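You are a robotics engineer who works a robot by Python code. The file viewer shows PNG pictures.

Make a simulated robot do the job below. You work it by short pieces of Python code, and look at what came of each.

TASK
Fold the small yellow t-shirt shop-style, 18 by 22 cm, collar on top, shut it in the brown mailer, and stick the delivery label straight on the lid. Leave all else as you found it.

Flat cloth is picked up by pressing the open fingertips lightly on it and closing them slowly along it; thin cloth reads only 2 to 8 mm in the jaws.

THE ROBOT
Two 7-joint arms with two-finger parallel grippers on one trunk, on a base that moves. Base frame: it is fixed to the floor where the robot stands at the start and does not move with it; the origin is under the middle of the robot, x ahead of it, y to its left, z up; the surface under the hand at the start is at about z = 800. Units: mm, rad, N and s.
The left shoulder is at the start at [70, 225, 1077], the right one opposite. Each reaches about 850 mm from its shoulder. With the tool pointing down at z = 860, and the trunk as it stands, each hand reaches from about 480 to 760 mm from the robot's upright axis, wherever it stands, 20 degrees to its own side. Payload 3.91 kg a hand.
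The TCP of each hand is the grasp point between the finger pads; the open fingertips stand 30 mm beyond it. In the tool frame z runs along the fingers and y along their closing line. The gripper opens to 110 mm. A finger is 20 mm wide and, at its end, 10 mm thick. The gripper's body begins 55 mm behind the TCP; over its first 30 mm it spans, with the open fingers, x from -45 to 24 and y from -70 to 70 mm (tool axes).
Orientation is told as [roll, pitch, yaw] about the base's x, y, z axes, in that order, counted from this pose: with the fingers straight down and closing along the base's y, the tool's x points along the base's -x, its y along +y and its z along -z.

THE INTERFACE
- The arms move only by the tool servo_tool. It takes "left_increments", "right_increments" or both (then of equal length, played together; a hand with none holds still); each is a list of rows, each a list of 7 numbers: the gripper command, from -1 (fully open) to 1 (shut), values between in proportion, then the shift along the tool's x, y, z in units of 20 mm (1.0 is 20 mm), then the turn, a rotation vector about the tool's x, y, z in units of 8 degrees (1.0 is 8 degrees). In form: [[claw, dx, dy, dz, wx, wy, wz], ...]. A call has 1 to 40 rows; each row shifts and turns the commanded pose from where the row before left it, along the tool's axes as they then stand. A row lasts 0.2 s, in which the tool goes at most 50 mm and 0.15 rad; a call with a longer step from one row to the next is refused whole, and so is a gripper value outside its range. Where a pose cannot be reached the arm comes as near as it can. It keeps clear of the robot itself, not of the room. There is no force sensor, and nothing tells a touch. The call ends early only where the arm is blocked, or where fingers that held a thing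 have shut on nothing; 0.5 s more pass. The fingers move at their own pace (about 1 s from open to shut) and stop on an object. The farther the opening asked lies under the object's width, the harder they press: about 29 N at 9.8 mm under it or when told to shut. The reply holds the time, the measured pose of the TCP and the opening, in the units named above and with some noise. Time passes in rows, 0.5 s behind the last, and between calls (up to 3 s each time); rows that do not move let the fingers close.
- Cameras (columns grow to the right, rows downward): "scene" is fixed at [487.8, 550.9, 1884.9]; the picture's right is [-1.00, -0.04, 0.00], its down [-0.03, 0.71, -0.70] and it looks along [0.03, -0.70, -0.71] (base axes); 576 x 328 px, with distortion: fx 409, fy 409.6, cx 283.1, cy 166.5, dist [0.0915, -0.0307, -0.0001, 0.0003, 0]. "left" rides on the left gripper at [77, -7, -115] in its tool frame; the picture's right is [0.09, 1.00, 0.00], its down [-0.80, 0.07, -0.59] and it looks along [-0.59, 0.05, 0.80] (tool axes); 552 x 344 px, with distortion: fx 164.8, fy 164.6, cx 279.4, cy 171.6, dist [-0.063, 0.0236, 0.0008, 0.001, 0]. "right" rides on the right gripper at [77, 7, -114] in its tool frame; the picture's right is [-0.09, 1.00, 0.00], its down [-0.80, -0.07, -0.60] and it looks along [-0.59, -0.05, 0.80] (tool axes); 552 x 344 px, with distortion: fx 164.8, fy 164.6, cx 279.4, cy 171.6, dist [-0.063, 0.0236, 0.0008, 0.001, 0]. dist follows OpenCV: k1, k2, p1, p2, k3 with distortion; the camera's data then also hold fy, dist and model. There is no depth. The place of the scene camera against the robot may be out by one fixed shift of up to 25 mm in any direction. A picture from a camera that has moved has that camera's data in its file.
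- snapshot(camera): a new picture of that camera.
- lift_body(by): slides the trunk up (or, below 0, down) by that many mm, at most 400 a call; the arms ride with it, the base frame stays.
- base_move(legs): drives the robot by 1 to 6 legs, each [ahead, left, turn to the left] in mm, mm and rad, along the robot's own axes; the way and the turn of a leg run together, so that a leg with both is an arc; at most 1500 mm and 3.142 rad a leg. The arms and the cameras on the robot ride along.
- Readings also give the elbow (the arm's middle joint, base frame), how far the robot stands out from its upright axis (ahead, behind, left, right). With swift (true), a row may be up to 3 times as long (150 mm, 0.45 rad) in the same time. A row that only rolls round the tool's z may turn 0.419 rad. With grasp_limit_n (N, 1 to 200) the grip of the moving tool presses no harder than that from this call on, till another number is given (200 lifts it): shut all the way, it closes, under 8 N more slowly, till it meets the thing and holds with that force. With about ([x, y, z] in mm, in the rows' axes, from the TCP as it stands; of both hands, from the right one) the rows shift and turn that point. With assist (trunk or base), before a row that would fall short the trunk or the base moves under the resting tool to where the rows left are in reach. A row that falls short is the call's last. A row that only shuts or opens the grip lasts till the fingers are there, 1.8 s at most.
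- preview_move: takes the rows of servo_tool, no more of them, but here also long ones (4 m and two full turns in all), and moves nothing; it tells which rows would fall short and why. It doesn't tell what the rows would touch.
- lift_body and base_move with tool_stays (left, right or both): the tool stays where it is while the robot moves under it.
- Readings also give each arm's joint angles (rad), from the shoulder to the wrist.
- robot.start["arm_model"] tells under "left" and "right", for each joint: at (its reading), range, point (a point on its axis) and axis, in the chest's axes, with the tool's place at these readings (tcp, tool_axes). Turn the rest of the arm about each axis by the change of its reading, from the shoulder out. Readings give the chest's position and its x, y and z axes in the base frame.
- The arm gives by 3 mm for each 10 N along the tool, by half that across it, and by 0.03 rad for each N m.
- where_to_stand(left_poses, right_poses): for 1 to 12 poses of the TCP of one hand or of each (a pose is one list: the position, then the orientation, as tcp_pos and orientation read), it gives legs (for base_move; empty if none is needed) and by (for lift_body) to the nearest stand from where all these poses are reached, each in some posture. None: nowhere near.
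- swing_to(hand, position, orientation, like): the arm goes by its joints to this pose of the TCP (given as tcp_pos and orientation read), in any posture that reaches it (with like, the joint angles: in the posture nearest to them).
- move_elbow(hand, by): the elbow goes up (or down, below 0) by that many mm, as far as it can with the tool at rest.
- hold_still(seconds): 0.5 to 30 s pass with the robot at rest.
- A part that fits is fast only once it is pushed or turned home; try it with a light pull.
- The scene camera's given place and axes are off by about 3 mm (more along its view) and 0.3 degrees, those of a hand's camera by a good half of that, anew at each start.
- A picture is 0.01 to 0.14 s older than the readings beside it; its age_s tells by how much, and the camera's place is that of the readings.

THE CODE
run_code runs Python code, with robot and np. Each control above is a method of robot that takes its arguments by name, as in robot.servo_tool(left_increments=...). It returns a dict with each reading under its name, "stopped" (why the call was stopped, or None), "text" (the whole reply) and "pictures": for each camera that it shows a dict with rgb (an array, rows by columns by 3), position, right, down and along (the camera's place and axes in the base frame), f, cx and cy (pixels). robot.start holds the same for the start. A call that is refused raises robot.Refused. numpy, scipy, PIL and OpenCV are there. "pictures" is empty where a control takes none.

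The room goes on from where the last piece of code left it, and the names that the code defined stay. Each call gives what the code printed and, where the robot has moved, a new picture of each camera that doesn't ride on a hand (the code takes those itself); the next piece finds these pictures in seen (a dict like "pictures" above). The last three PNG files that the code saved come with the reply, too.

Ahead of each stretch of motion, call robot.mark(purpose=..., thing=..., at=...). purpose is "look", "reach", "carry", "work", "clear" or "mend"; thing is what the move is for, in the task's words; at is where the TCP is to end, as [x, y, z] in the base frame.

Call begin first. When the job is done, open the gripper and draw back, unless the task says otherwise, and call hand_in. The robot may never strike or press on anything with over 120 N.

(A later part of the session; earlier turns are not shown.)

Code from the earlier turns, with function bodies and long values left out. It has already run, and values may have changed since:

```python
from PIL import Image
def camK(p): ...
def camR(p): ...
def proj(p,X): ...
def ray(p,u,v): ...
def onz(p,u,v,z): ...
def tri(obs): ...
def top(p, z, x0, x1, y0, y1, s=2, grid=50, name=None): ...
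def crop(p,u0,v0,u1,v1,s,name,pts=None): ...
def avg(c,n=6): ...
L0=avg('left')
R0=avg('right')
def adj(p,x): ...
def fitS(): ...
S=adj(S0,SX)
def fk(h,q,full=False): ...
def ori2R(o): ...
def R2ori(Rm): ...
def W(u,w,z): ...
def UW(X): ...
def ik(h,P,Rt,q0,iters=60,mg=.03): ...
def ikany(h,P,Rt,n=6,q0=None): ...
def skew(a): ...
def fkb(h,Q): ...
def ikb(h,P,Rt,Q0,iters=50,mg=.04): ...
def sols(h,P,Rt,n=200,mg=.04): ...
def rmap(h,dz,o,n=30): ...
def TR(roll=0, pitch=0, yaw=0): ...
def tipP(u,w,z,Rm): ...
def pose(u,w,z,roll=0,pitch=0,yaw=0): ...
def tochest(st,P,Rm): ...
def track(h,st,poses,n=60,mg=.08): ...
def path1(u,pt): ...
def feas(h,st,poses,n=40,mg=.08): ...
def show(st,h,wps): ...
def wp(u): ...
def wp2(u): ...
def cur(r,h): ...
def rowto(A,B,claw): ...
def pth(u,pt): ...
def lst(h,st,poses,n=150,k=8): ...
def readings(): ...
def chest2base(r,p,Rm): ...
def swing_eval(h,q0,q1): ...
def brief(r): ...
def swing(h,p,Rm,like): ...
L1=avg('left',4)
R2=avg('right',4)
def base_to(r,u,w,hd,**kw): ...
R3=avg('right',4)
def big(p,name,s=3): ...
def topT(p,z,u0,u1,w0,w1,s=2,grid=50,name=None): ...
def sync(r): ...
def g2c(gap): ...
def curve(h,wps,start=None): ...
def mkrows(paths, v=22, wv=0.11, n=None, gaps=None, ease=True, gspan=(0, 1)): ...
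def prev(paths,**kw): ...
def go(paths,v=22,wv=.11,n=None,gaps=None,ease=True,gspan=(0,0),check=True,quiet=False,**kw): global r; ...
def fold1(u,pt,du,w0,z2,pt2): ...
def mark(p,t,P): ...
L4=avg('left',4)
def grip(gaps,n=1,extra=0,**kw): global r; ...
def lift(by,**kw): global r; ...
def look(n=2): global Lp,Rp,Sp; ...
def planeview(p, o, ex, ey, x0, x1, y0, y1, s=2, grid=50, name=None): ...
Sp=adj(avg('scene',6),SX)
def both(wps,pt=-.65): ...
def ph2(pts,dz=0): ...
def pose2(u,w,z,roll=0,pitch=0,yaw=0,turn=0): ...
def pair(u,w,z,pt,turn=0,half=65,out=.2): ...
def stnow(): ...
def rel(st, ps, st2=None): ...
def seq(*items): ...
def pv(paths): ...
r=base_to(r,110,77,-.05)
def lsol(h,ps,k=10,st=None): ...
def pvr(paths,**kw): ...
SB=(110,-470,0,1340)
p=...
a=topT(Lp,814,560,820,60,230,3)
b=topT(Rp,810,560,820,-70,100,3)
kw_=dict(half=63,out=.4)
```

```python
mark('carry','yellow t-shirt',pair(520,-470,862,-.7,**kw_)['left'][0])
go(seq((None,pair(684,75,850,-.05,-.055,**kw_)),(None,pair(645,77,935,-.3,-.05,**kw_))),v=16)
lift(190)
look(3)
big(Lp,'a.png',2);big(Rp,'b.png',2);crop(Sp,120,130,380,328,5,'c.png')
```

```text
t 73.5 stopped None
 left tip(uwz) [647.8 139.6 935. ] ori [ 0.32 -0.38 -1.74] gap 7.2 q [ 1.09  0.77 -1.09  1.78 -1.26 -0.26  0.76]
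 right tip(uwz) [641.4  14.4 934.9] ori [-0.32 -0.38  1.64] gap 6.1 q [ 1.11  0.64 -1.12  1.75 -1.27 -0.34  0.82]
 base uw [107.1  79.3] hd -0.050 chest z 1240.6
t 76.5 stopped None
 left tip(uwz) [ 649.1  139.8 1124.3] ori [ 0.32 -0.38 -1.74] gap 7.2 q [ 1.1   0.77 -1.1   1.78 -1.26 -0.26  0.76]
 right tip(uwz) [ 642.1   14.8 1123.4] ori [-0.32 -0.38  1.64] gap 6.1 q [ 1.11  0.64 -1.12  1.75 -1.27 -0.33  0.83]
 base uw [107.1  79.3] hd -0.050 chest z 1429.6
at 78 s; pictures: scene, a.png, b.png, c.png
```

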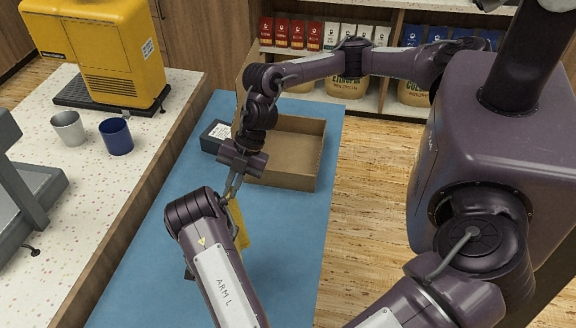

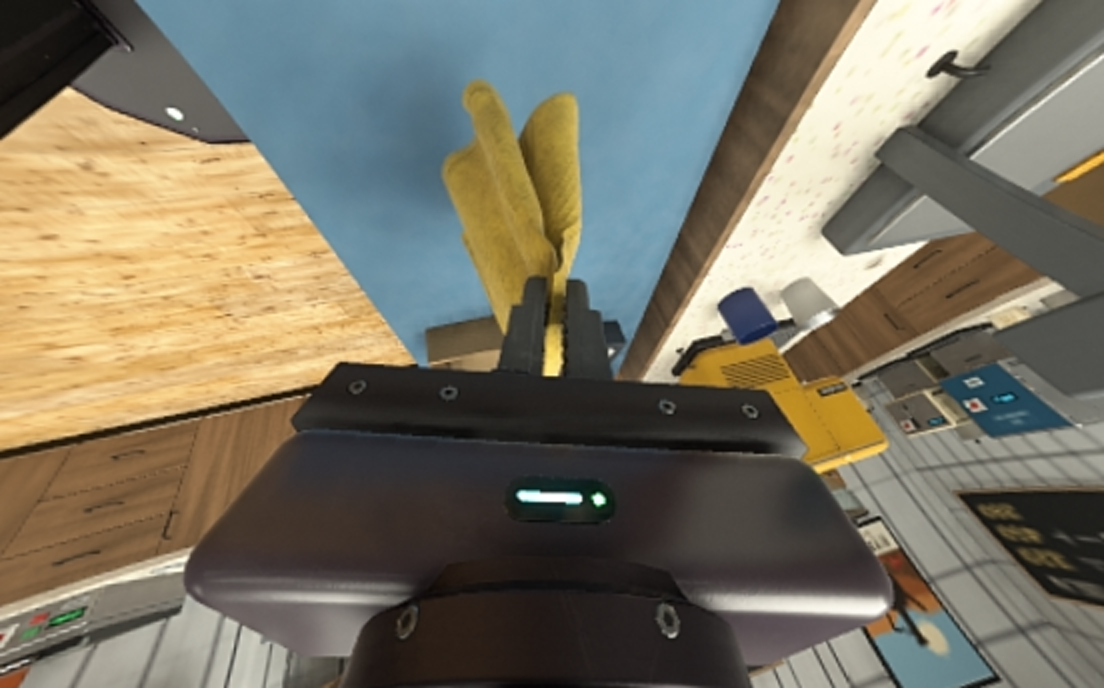

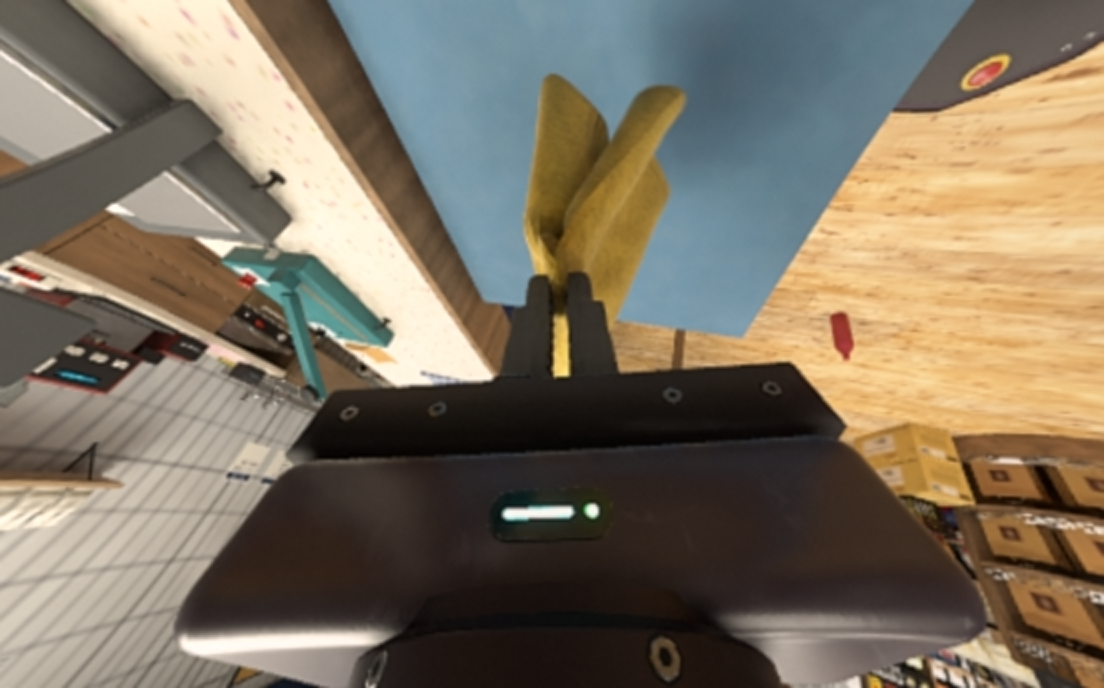

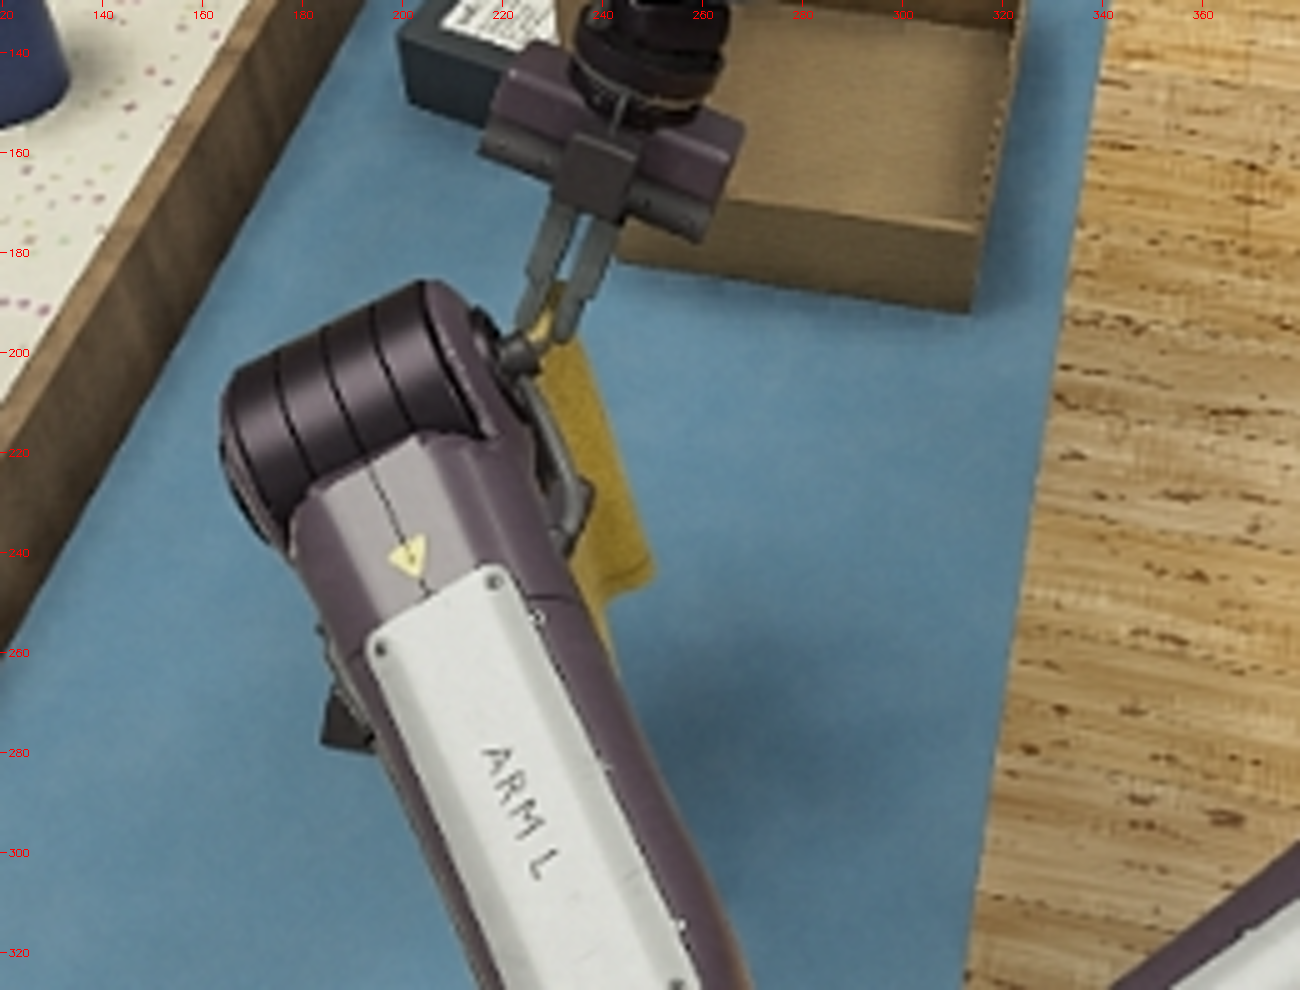

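```python
def onplane(p,u,v,axis,val):
    d=UW(ray(p,u,v));o=UW(p['position']);return o+d*(val-o[axis])/d[axis]
for n,(u,v,w) in dict(ffR=(256.6,37.4,-610),ffL=(235.6,79.5,-332),crL=(237.1,104.5,-328),crR=(259.5,55.2,-614),dR=(264.5,52.8,-685),dL=(230.9,128.1,-258),hL=(243.3,165.5,-328),hR=(262.5,110.5,-614)).items():
    print(n,onplane(S,u,v,1,w))
def triT(obs):
    X,e=tri(obs);return UW(X).round(1),e
print('FLb',triT([(L0,126.5,102.5),(R0,332.5,113),(S,313.7,192),(R2,137,55.8)]))
print('FLt',triT([(L0,91.5,113.5),(R0,345.5,127.5),(S,315.7,175.7),(R2,128,107)]))
print('FRt',triT([(R0,164,117),(S,325.5,118.7),(R2,37.5,154.5)]))
print('FRb',triT([(R0,186,104.5),(R2,49,118.5)]))
print('BLb',triT([(S,243,181.3),(R2,244.3,130.5),(R3,51,90)]))
print('BLt',triT([(S,241.3,165.5),(R2,245,161),(L0,131.5,206)]))
print('BRin b',triT([(S,263,128.5),(R2,171.5,152),(L0,33,166.5)]))
crop(L1,0,100,220,344,4,'a.png');crop(R3,0,60,140,344,4,'b.png');crop(L4,0,150,140,300,6,'c.png')
```

```text
ffR [ 720.95 -610.   1198.39]
ffL [ 713.36 -332.   1217.16]
crL [ 715.01 -328.   1131.78]
crR [ 714.85 -614.   1131.  ]
dR [ 714.58 -685.   1099.66]
dL [ 717.12 -258.   1097.18]
hL [ 714.43 -328.    870.21]
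hR [ 712.98 -614.    891.47]
FLb (array([ 461. , -315.7,  800.1]), [array([-0.4, -1.2]), array([-0.1,  0.7]), array([0.2, 0.3]), array([1.6, 1.9])])
FLt (array([ 460.6, -315. ,  882.7]), [array([-0.8, -1.6]), array([-0.2,  0.6]), array([-0.3,  0.6]), array([0.2, 1.8])])
FRt (array([ 461.7, -627.9,  880.3]), [array([0.2, 1.2]), array([ 1.2, -0.1]), array([ 3.1, -0.2])])
FRb (array([ 458.1, -625. ,  803.2]), [array([-0. , -0.3]), array([0.5, 0.2])])
BLb (array([ 716.5, -319.9,  796.4]), [array([0.5, 0.1]), array([-0.5,  0.2]), array([3.3, 1.1])])
BLt (array([ 716.6, -315.4,  884.7]), [array([ 0.1, -0.5]), array([ 0.4, -0.1]), array([ 0.3, -0.3])])
BRin b (array([ 714. , -619.9,  797.5]), [array([ 0.4, -0.5]), array([1.4, 0.4]), array([ 0.3, -1.2])])
at 78 s; pictures: a.png, b.png, c.png
```

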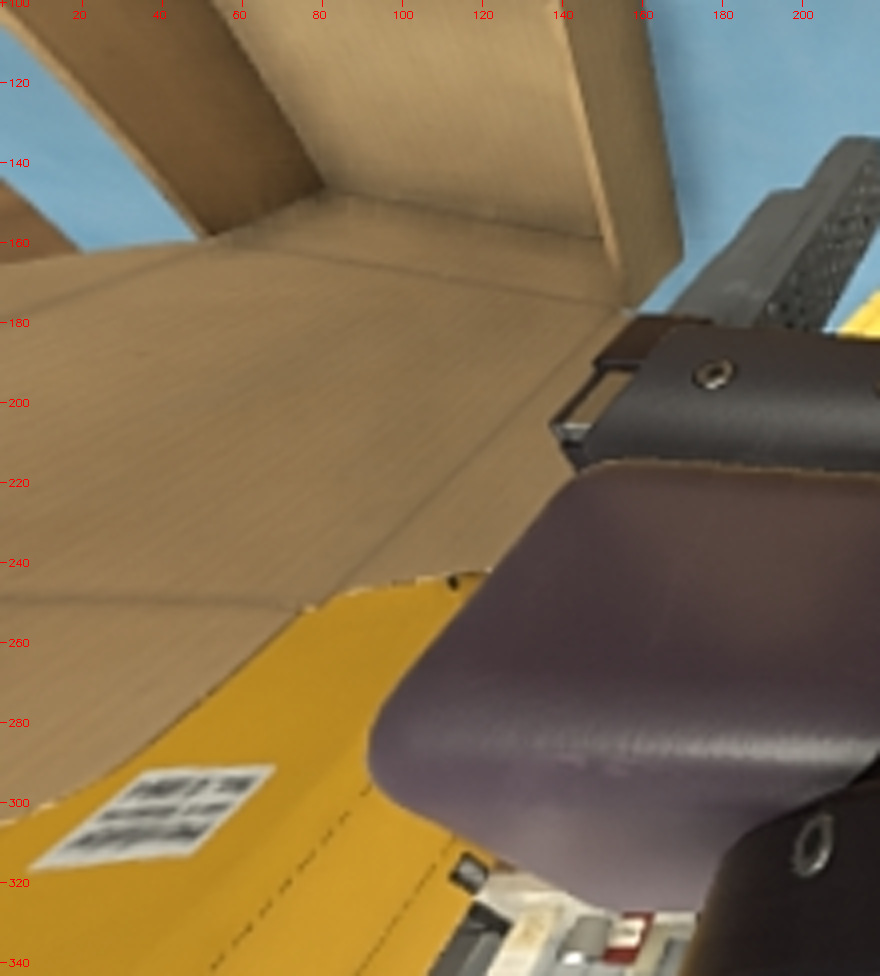

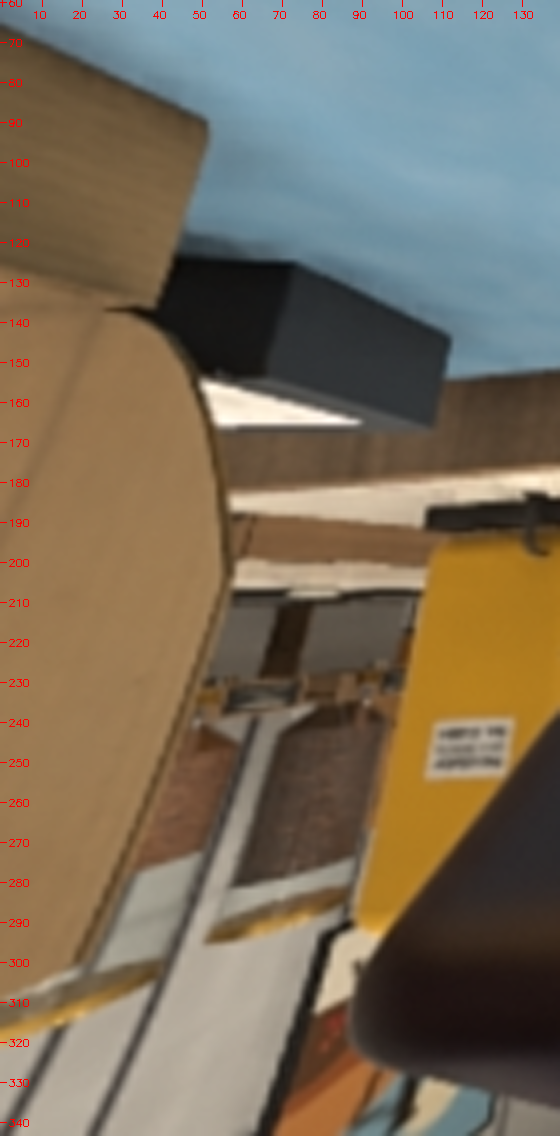

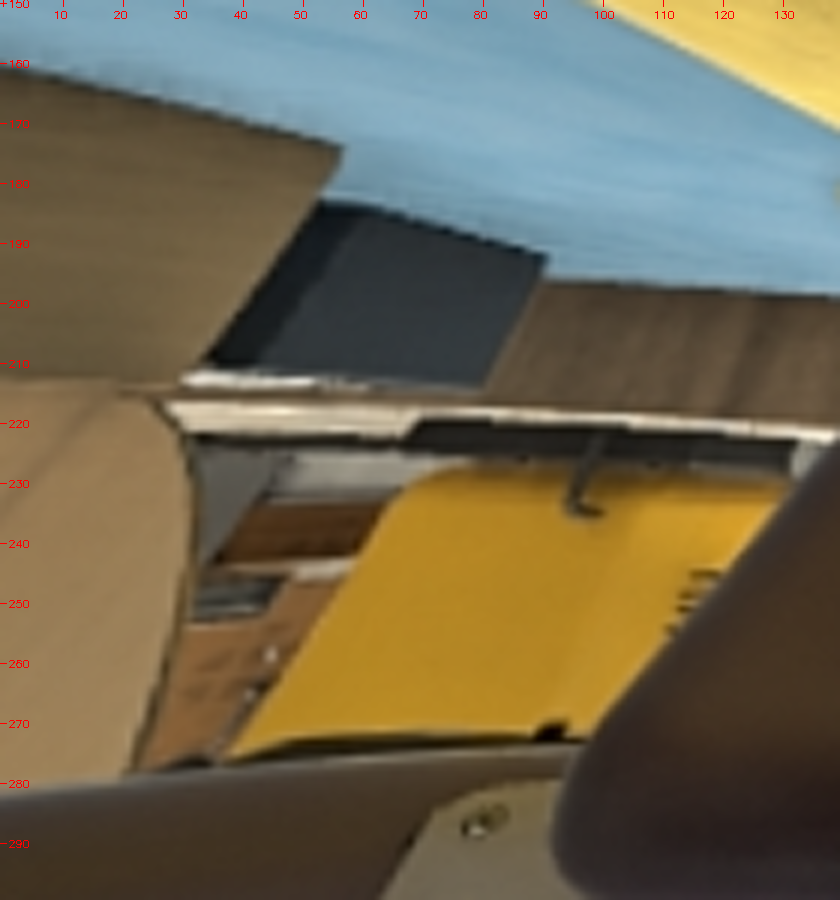

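```python
ims=[planeview(p,[715,0,0],[0,-1,0],[0,0,1],220,720,780,1240,1.6) for p in [L1,L0]]
Image.fromarray(np.hstack(ims)).save('a.png')
ims=[planeview(p,[715,0,0],[0,-1,0],[0,0,1],220,720,780,1240,1.6) for p in [R3,S]]
Image.fromarray(np.hstack(ims)).save('b.png')
ims=[planeview(p,[461,0,0],[0,-1,0],[0,0,1],290,660,780,900,4) for p in [R2,R0]]
Image.fromarray(np.vstack(ims)).save('c.png')
```

```text
at 78 s; pictures: a.png, b.png, c.png
```

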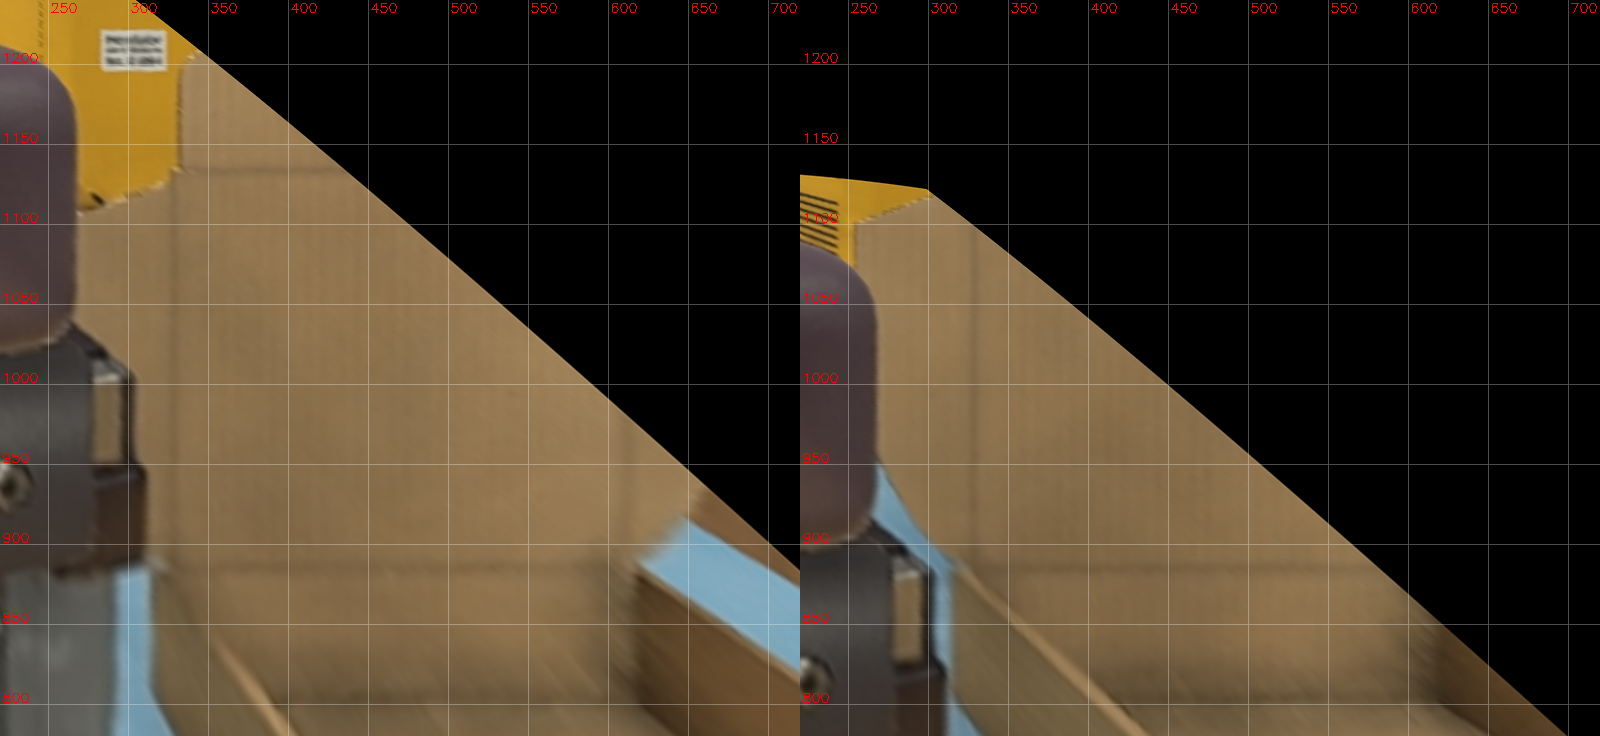

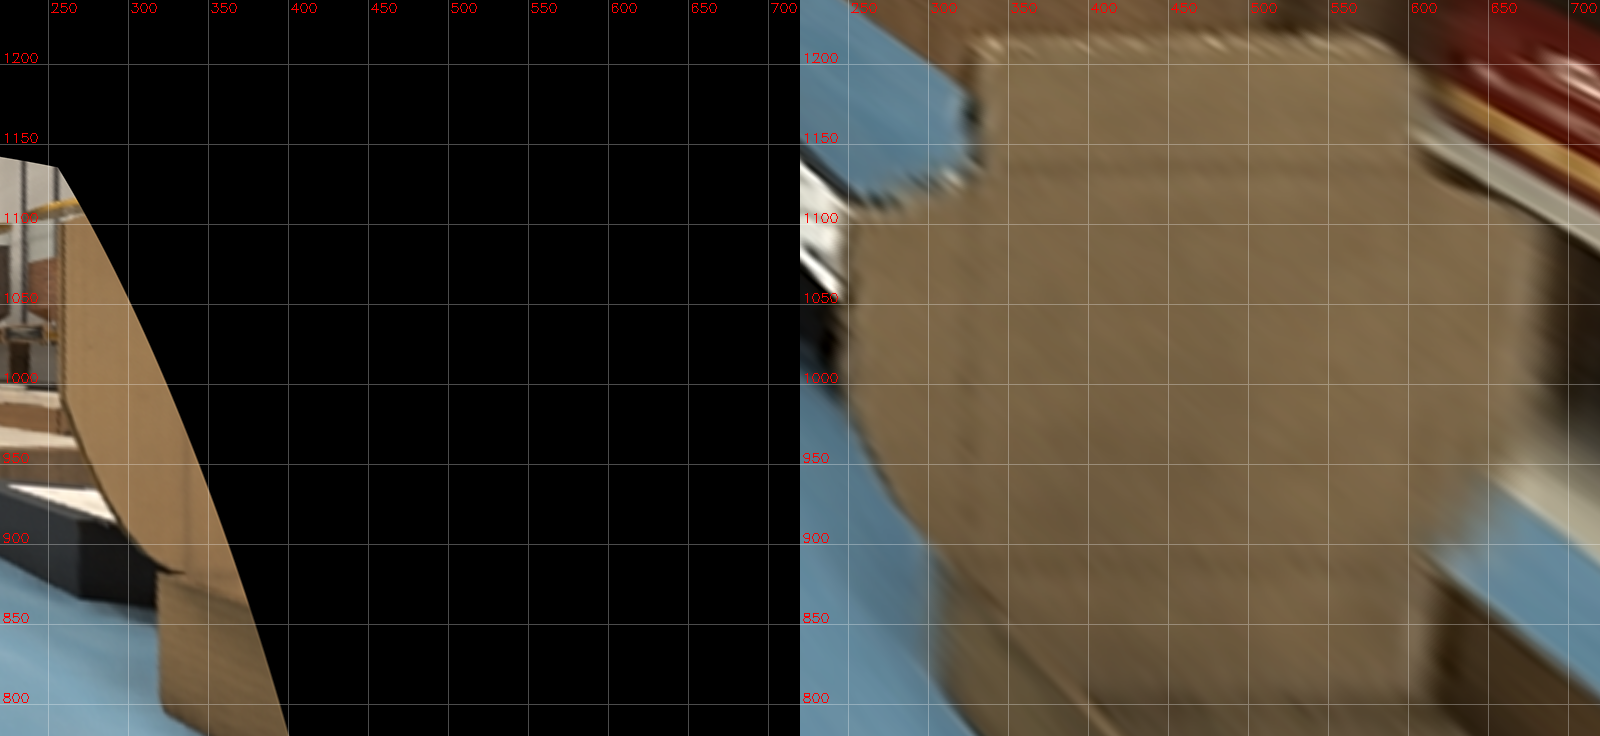

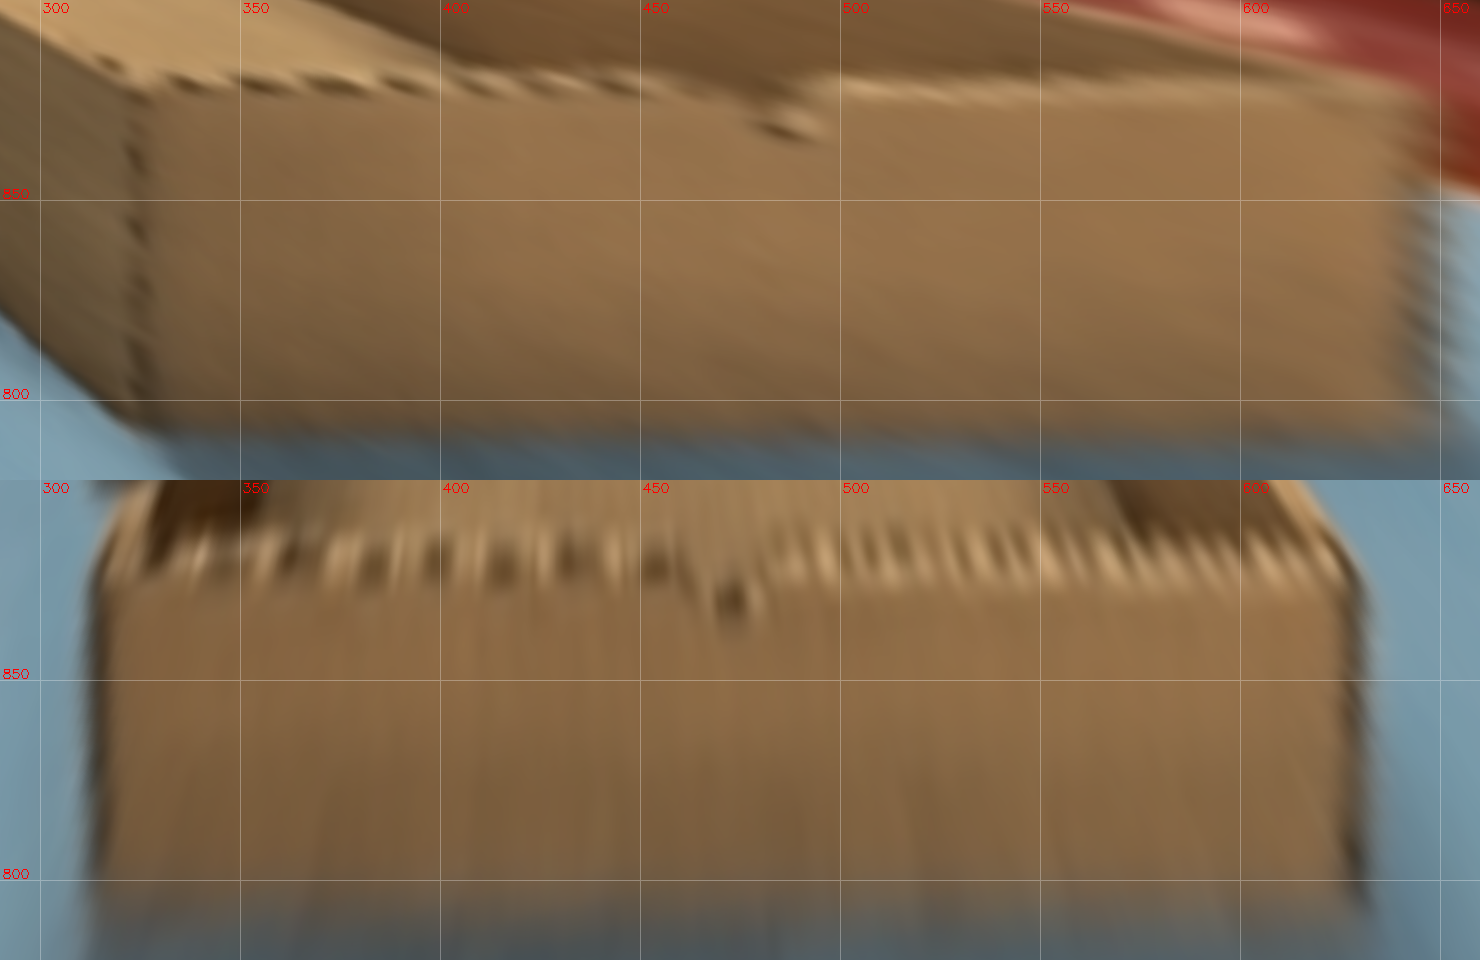

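```python
r=base_to(r,98,-470,0); sync(r)
look(3)
big(Lp,'a.png',2);big(Rp,'b.png',2);crop(Sp,200,20,380,210,5,'c.png')
```

```text
t 82.1 stopped None
 left tip(uwz) [ 636.4 -383.5 1125. ] ori [ 0.33 -0.38 -1.69] gap 7.2 q [ 1.1   0.78 -1.1   1.79 -1.26 -0.26  0.76]
 right tip(uwz) [ 636.  -508.5 1124.1] ori [-0.32 -0.38  1.7 ] gap 6.1 q [ 1.11  0.65 -1.12  1.75 -1.27 -0.33  0.83]
 base uw [ 101.5 -472.6] hd 0.001 chest z 1429.6
at 83 s; pictures: scene, a.png, b.png, c.png
```

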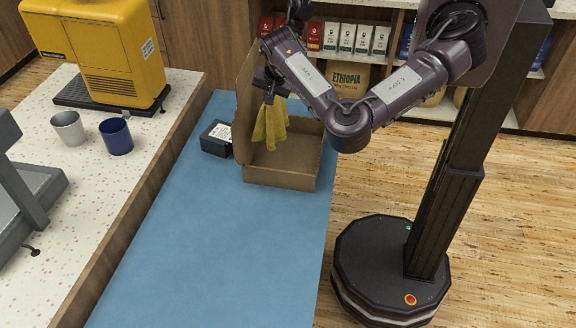

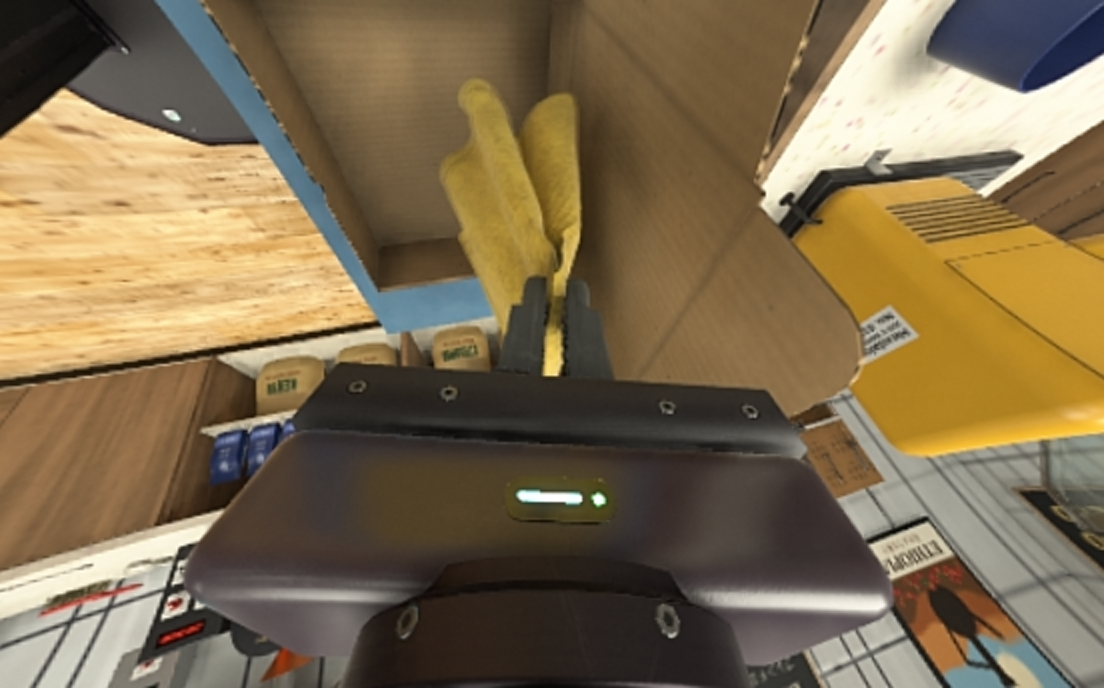

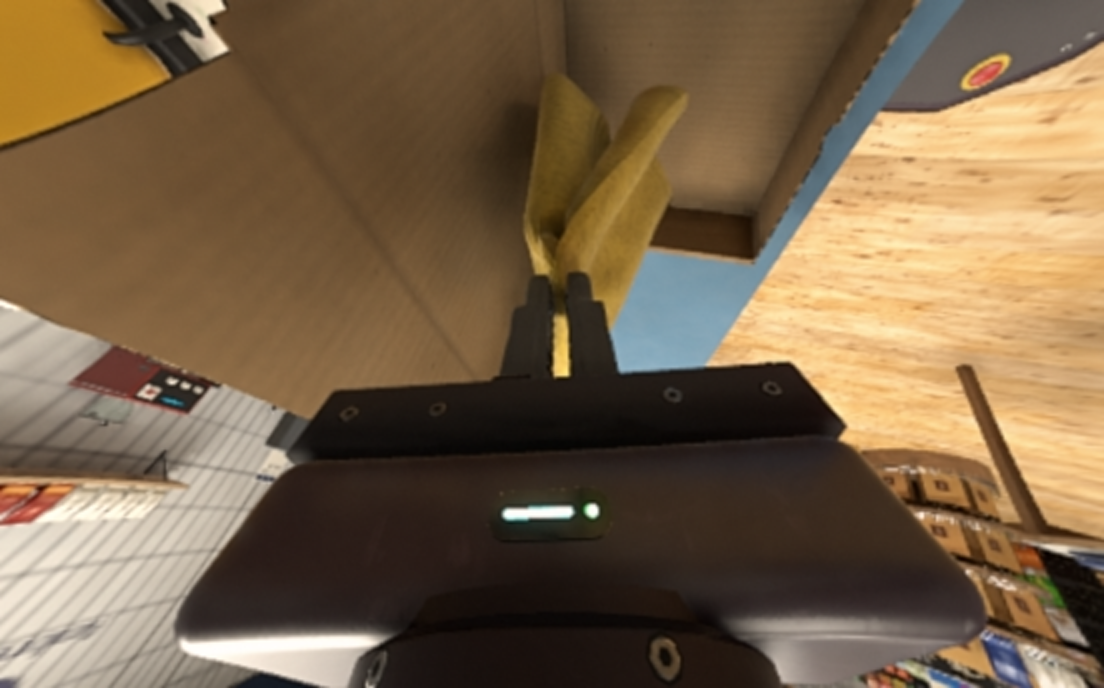

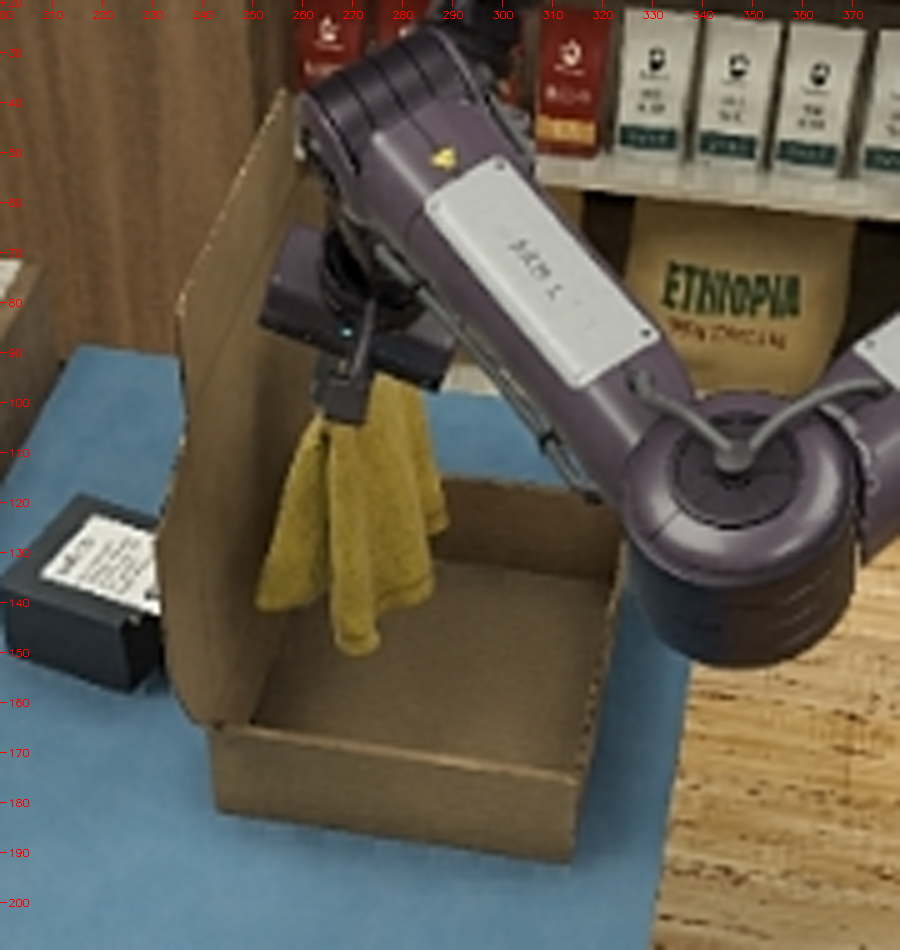

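```python
print('hemL',triT([(Sp,271,150),(Lp,238,41)]))
print('shL',triT([(Sp,251.5,141),(Lp,285,47.5)]))
print('hem mid',triT([(Sp,285.5,138),(Lp,222,80)]),triT([(Sp,285.5,138),(Rp,334,92)]))
print('hemR',triT([(Sp,288.5,125),(Rp,342,47)]))
crop(Lp,190,20,320,150,8,'a.png');crop(Rp,240,20,370,150,8,'b.png');crop(Sp,240,85,300,160,14,'c.png')
```

```text
hemL (array([ 623.8, -366.6,  925.3]), [array([-0.1,  0. ]), array([-0.2,  0.1])])
shL (array([ 689.7, -365. ,  956.2]), [array([0., 0.]), array([0.1, 0. ])])
hem mid (array([ 586.5, -418.6,  939.6]), [array([-0.9,  0.3]), array([-1.6,  1.2])]) (array([ 587.8, -440.3,  922. ]), [array([-0.1, -0. ]), array([ 0.2, -0. ])])
hemR (array([ 590.7, -515. ,  919.6]), [array([0., 0.]), array([-0.1,  0. ])])
at 83 s; pictures: a.png, b.png, c.png
```

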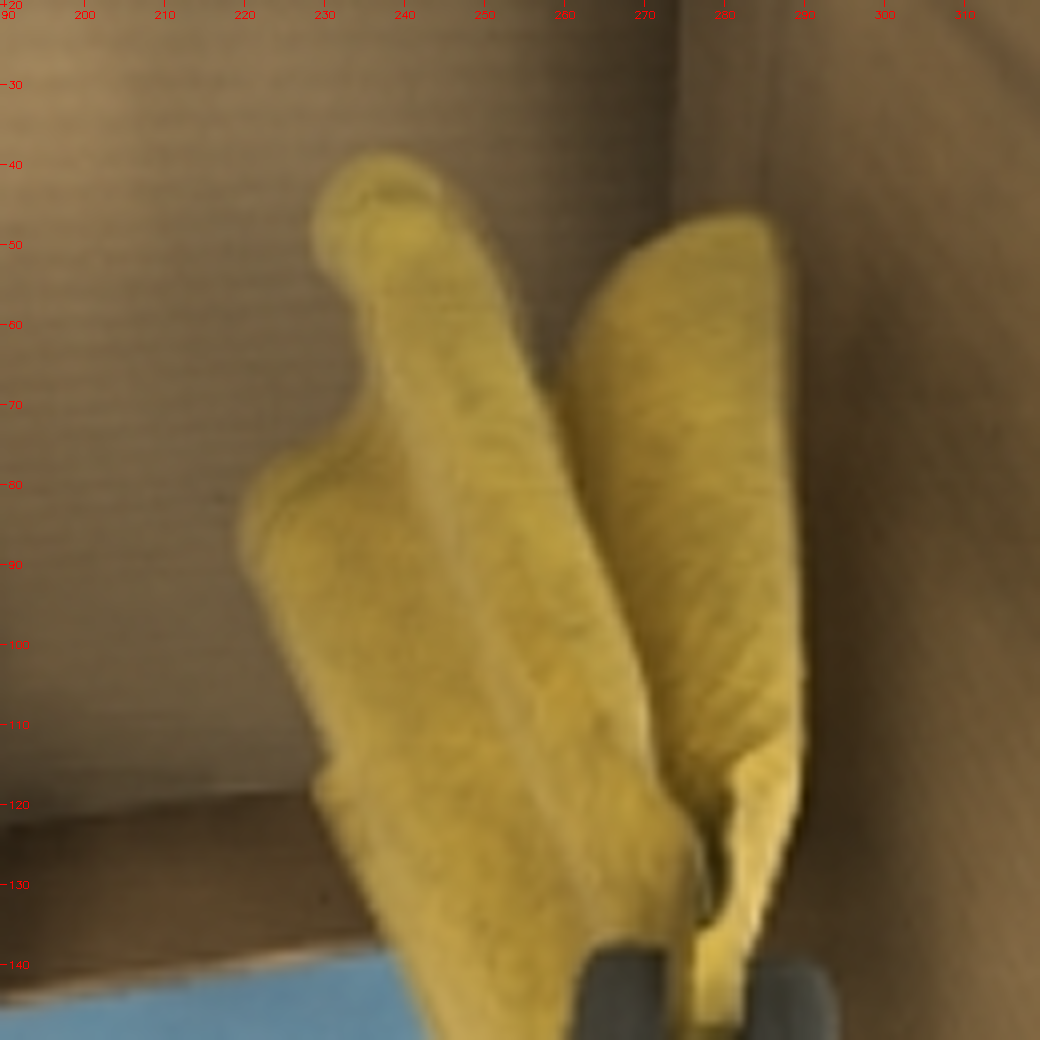

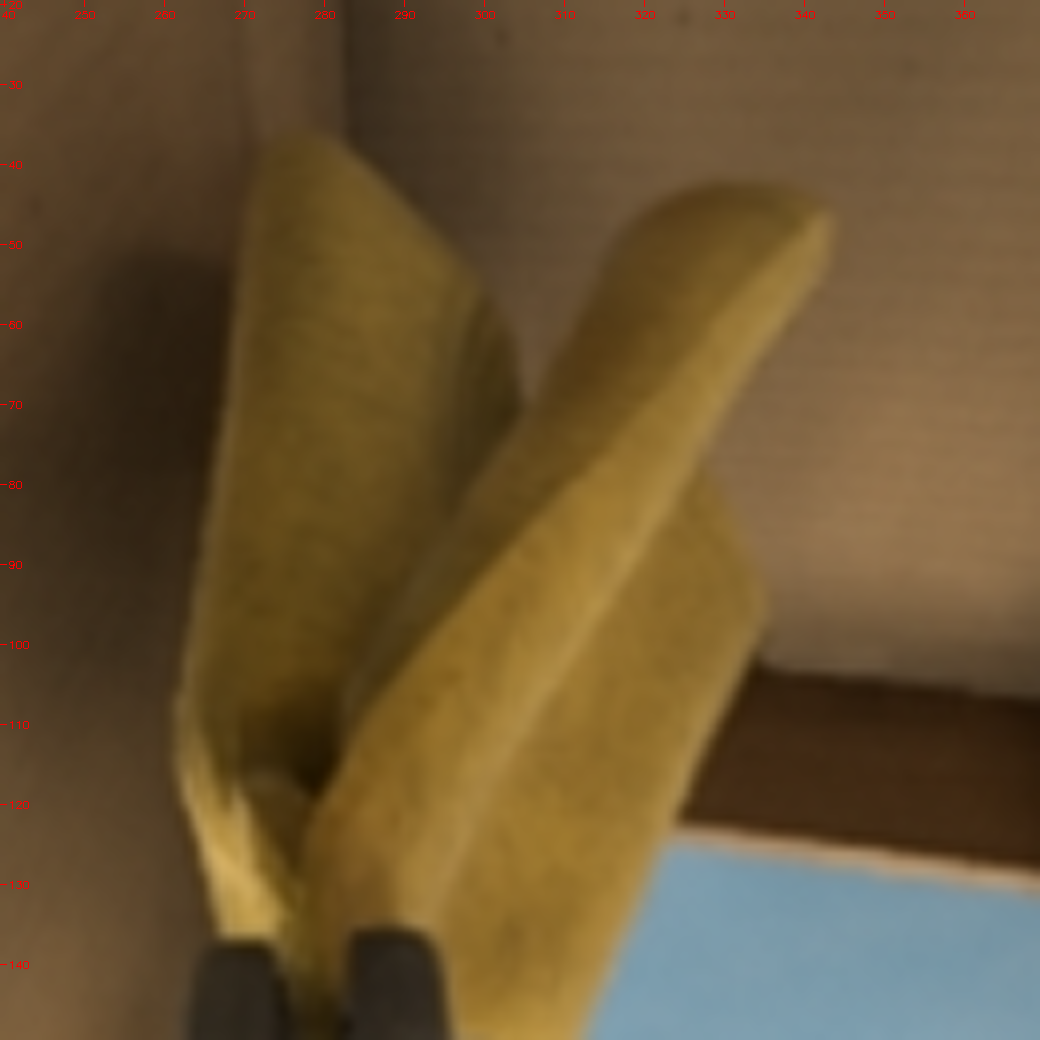

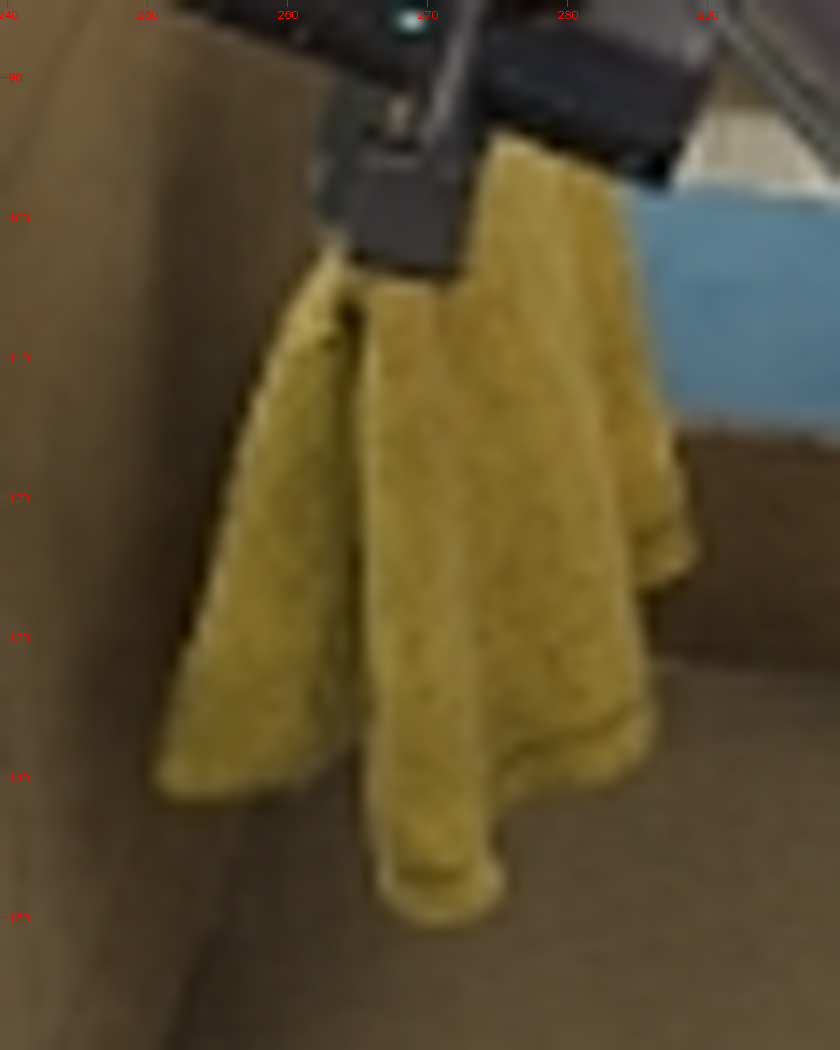

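```python
lift(-95)
go(seq((None,pair(674,-474,1020,-.62,0,**kw_))),v=14,wv=.07)
look(3)
big(Lp,'a.png',2);big(Rp,'b.png',2);crop(Sp,220,60,340,200,7,'c.png')
```

```text
t 84.8 stopped None
 left tip(uwz) [ 635.8 -383.  1030.8] ori [ 0.33 -0.38 -1.69] gap 7.2 q [ 1.1   0.78 -1.09  1.79 -1.26 -0.26  0.76]
 right tip(uwz) [ 635.7 -507.9 1029.9] ori [-0.32 -0.38  1.7 ] gap 6.1 q [ 1.11  0.64 -1.12  1.75 -1.27 -0.34  0.83]
 base uw [ 101.5 -472.7] hd 0.001 chest z 1335.1
t 86.9 stopped None
 left tip(uwz) [ 673.8 -410.7 1019.1] ori [ 0.66 -0.32 -1.81] gap 7.2 q [ 0.98  0.79 -1.16  1.86 -0.87 -0.54  0.5 ]
 right tip(uwz) [ 673.5 -537.2 1019.5] ori [-0.66 -0.33  1.81] gap 6.1 q [ 0.98  0.81 -1.15  1.87 -0.86 -0.52  0.49]
 base uw [ 101.5 -472.7] hd 0.001 chest z 1335.1
at 88 s; pictures: scene, a.png, b.png, c.png
```

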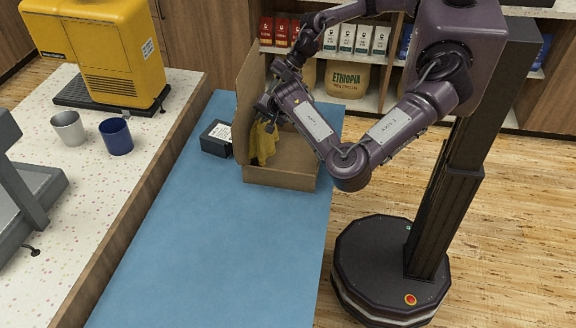

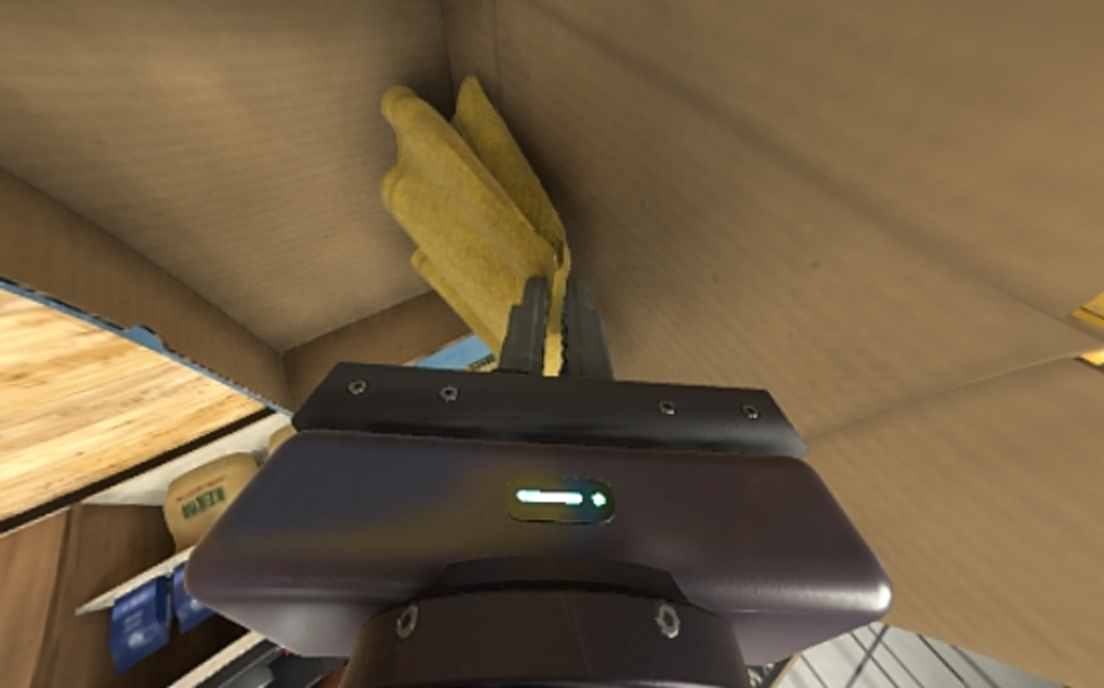

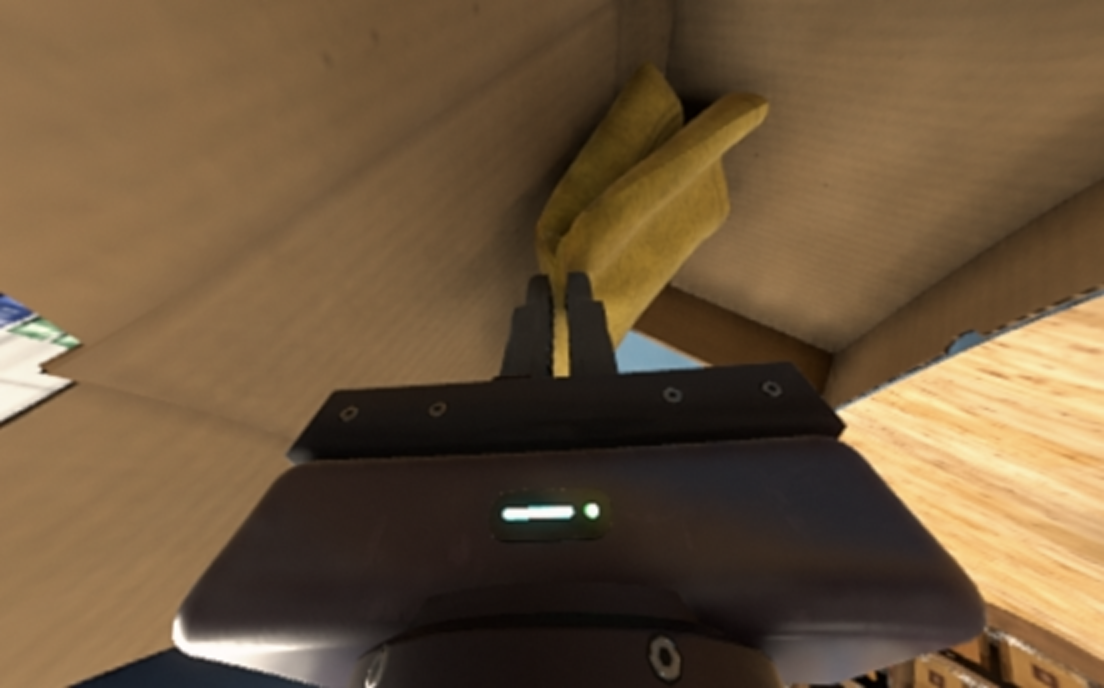

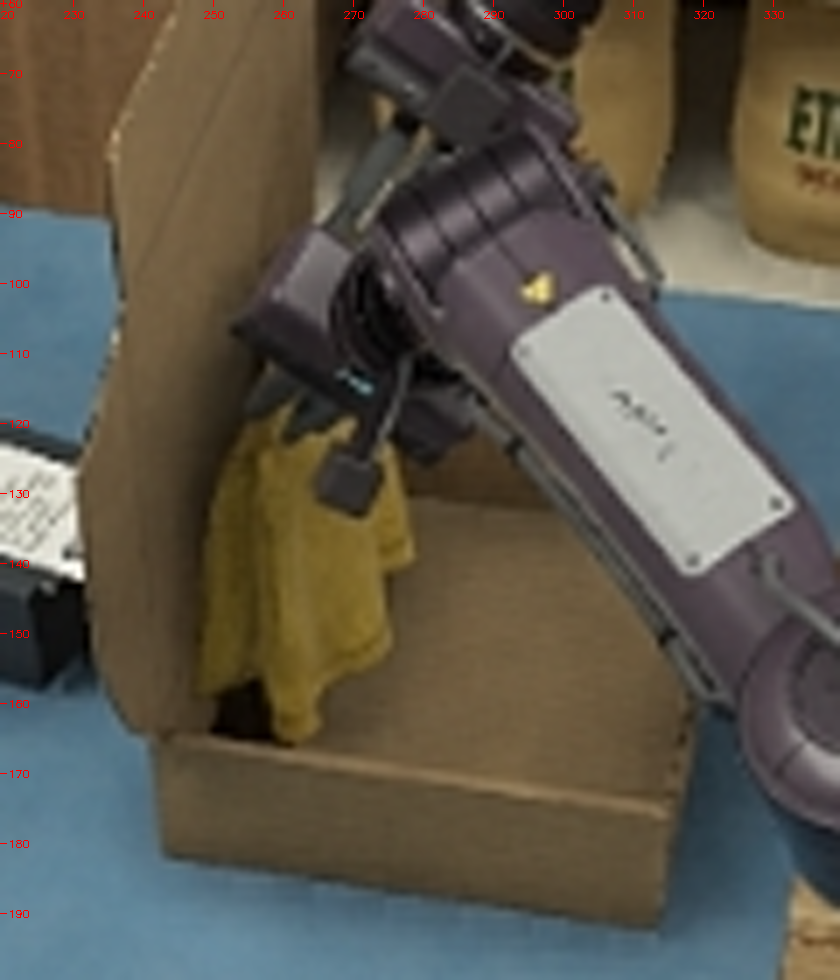

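```python
print('hemL',triT([(Sp,262,165.5),(Lp,197,43)]))
print('shL',triT([(Sp,248.3,158.5),(Lp,235,38)]))
print('hem mid',triT([(Sp,274.5,153),(Rp,364,108)]))
print('hemR',triT([(Sp,278,139.5),(Rp,384,51)]),triT([(Lp,206,130),(Rp,384,51)]))
```

```text
hemL (array([ 665.6, -391.3,  817.1]), [array([-0.2, -0. ]), array([-0.6,  0.1])])
shL (array([ 709.7, -379.1,  855. ]), [array([0.3, 0.2]), array([1. , 0.2])])
hem mid (array([ 631.1, -461.2,  820.5]), [array([0.5, 0.1]), array([-1.1, -0.2])])
hemR (array([ 636.5, -548.3,  810.9]), [array([0.4, 0.1]), array([-1.2, -0. ])]) (array([ 634.5, -549.3,  812.7]), [array([ 0.2, -0. ]), array([0.3, 0. ])])
at 88 s; pictures: none, as the robot has not moved
```

```python
def lay(pts,w=-474): return seq(*[(None,pair(u,w,z,pt,0,**kw_)) for u,z,pt in pts])
print(pvr(lay([(664,1004,-.62),(620,997,-.66),(575,985,-.7),(530,966,-.75),(522,920,-.78),(512,866,-.75)])))
go(lay([(664,1004,-.62),(620,997,-.66),(575,985,-.7),(530,966,-.75)]),v=16,wv=.07)
look(3)
big(Lp,'a.png',2);big(Rp,'b.png',2);crop(Sp,220,60,340,200,7,'c.png')
```

```text
every row is in reach
t 91.0 stopped None
 left tip(uwz) [ 529.3 -410.6  965.6] ori [ 0.79 -0.29 -1.85] gap 7.2 q [ 0.66  1.05 -1.43  2.27 -0.09 -0.82  0.02]
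 right tip(uwz) [ 529.5 -537.1  965.1] ori [-0.79 -0.29  1.85] gap 5.3 q [ 0.65  1.08 -1.43  2.28 -0.07 -0.81 -0.  ]
 base uw [ 101.4 -472.7] hd 0.001 chest z 1333.9
at 91 s; pictures: scene, a.png, b.png, c.png
```

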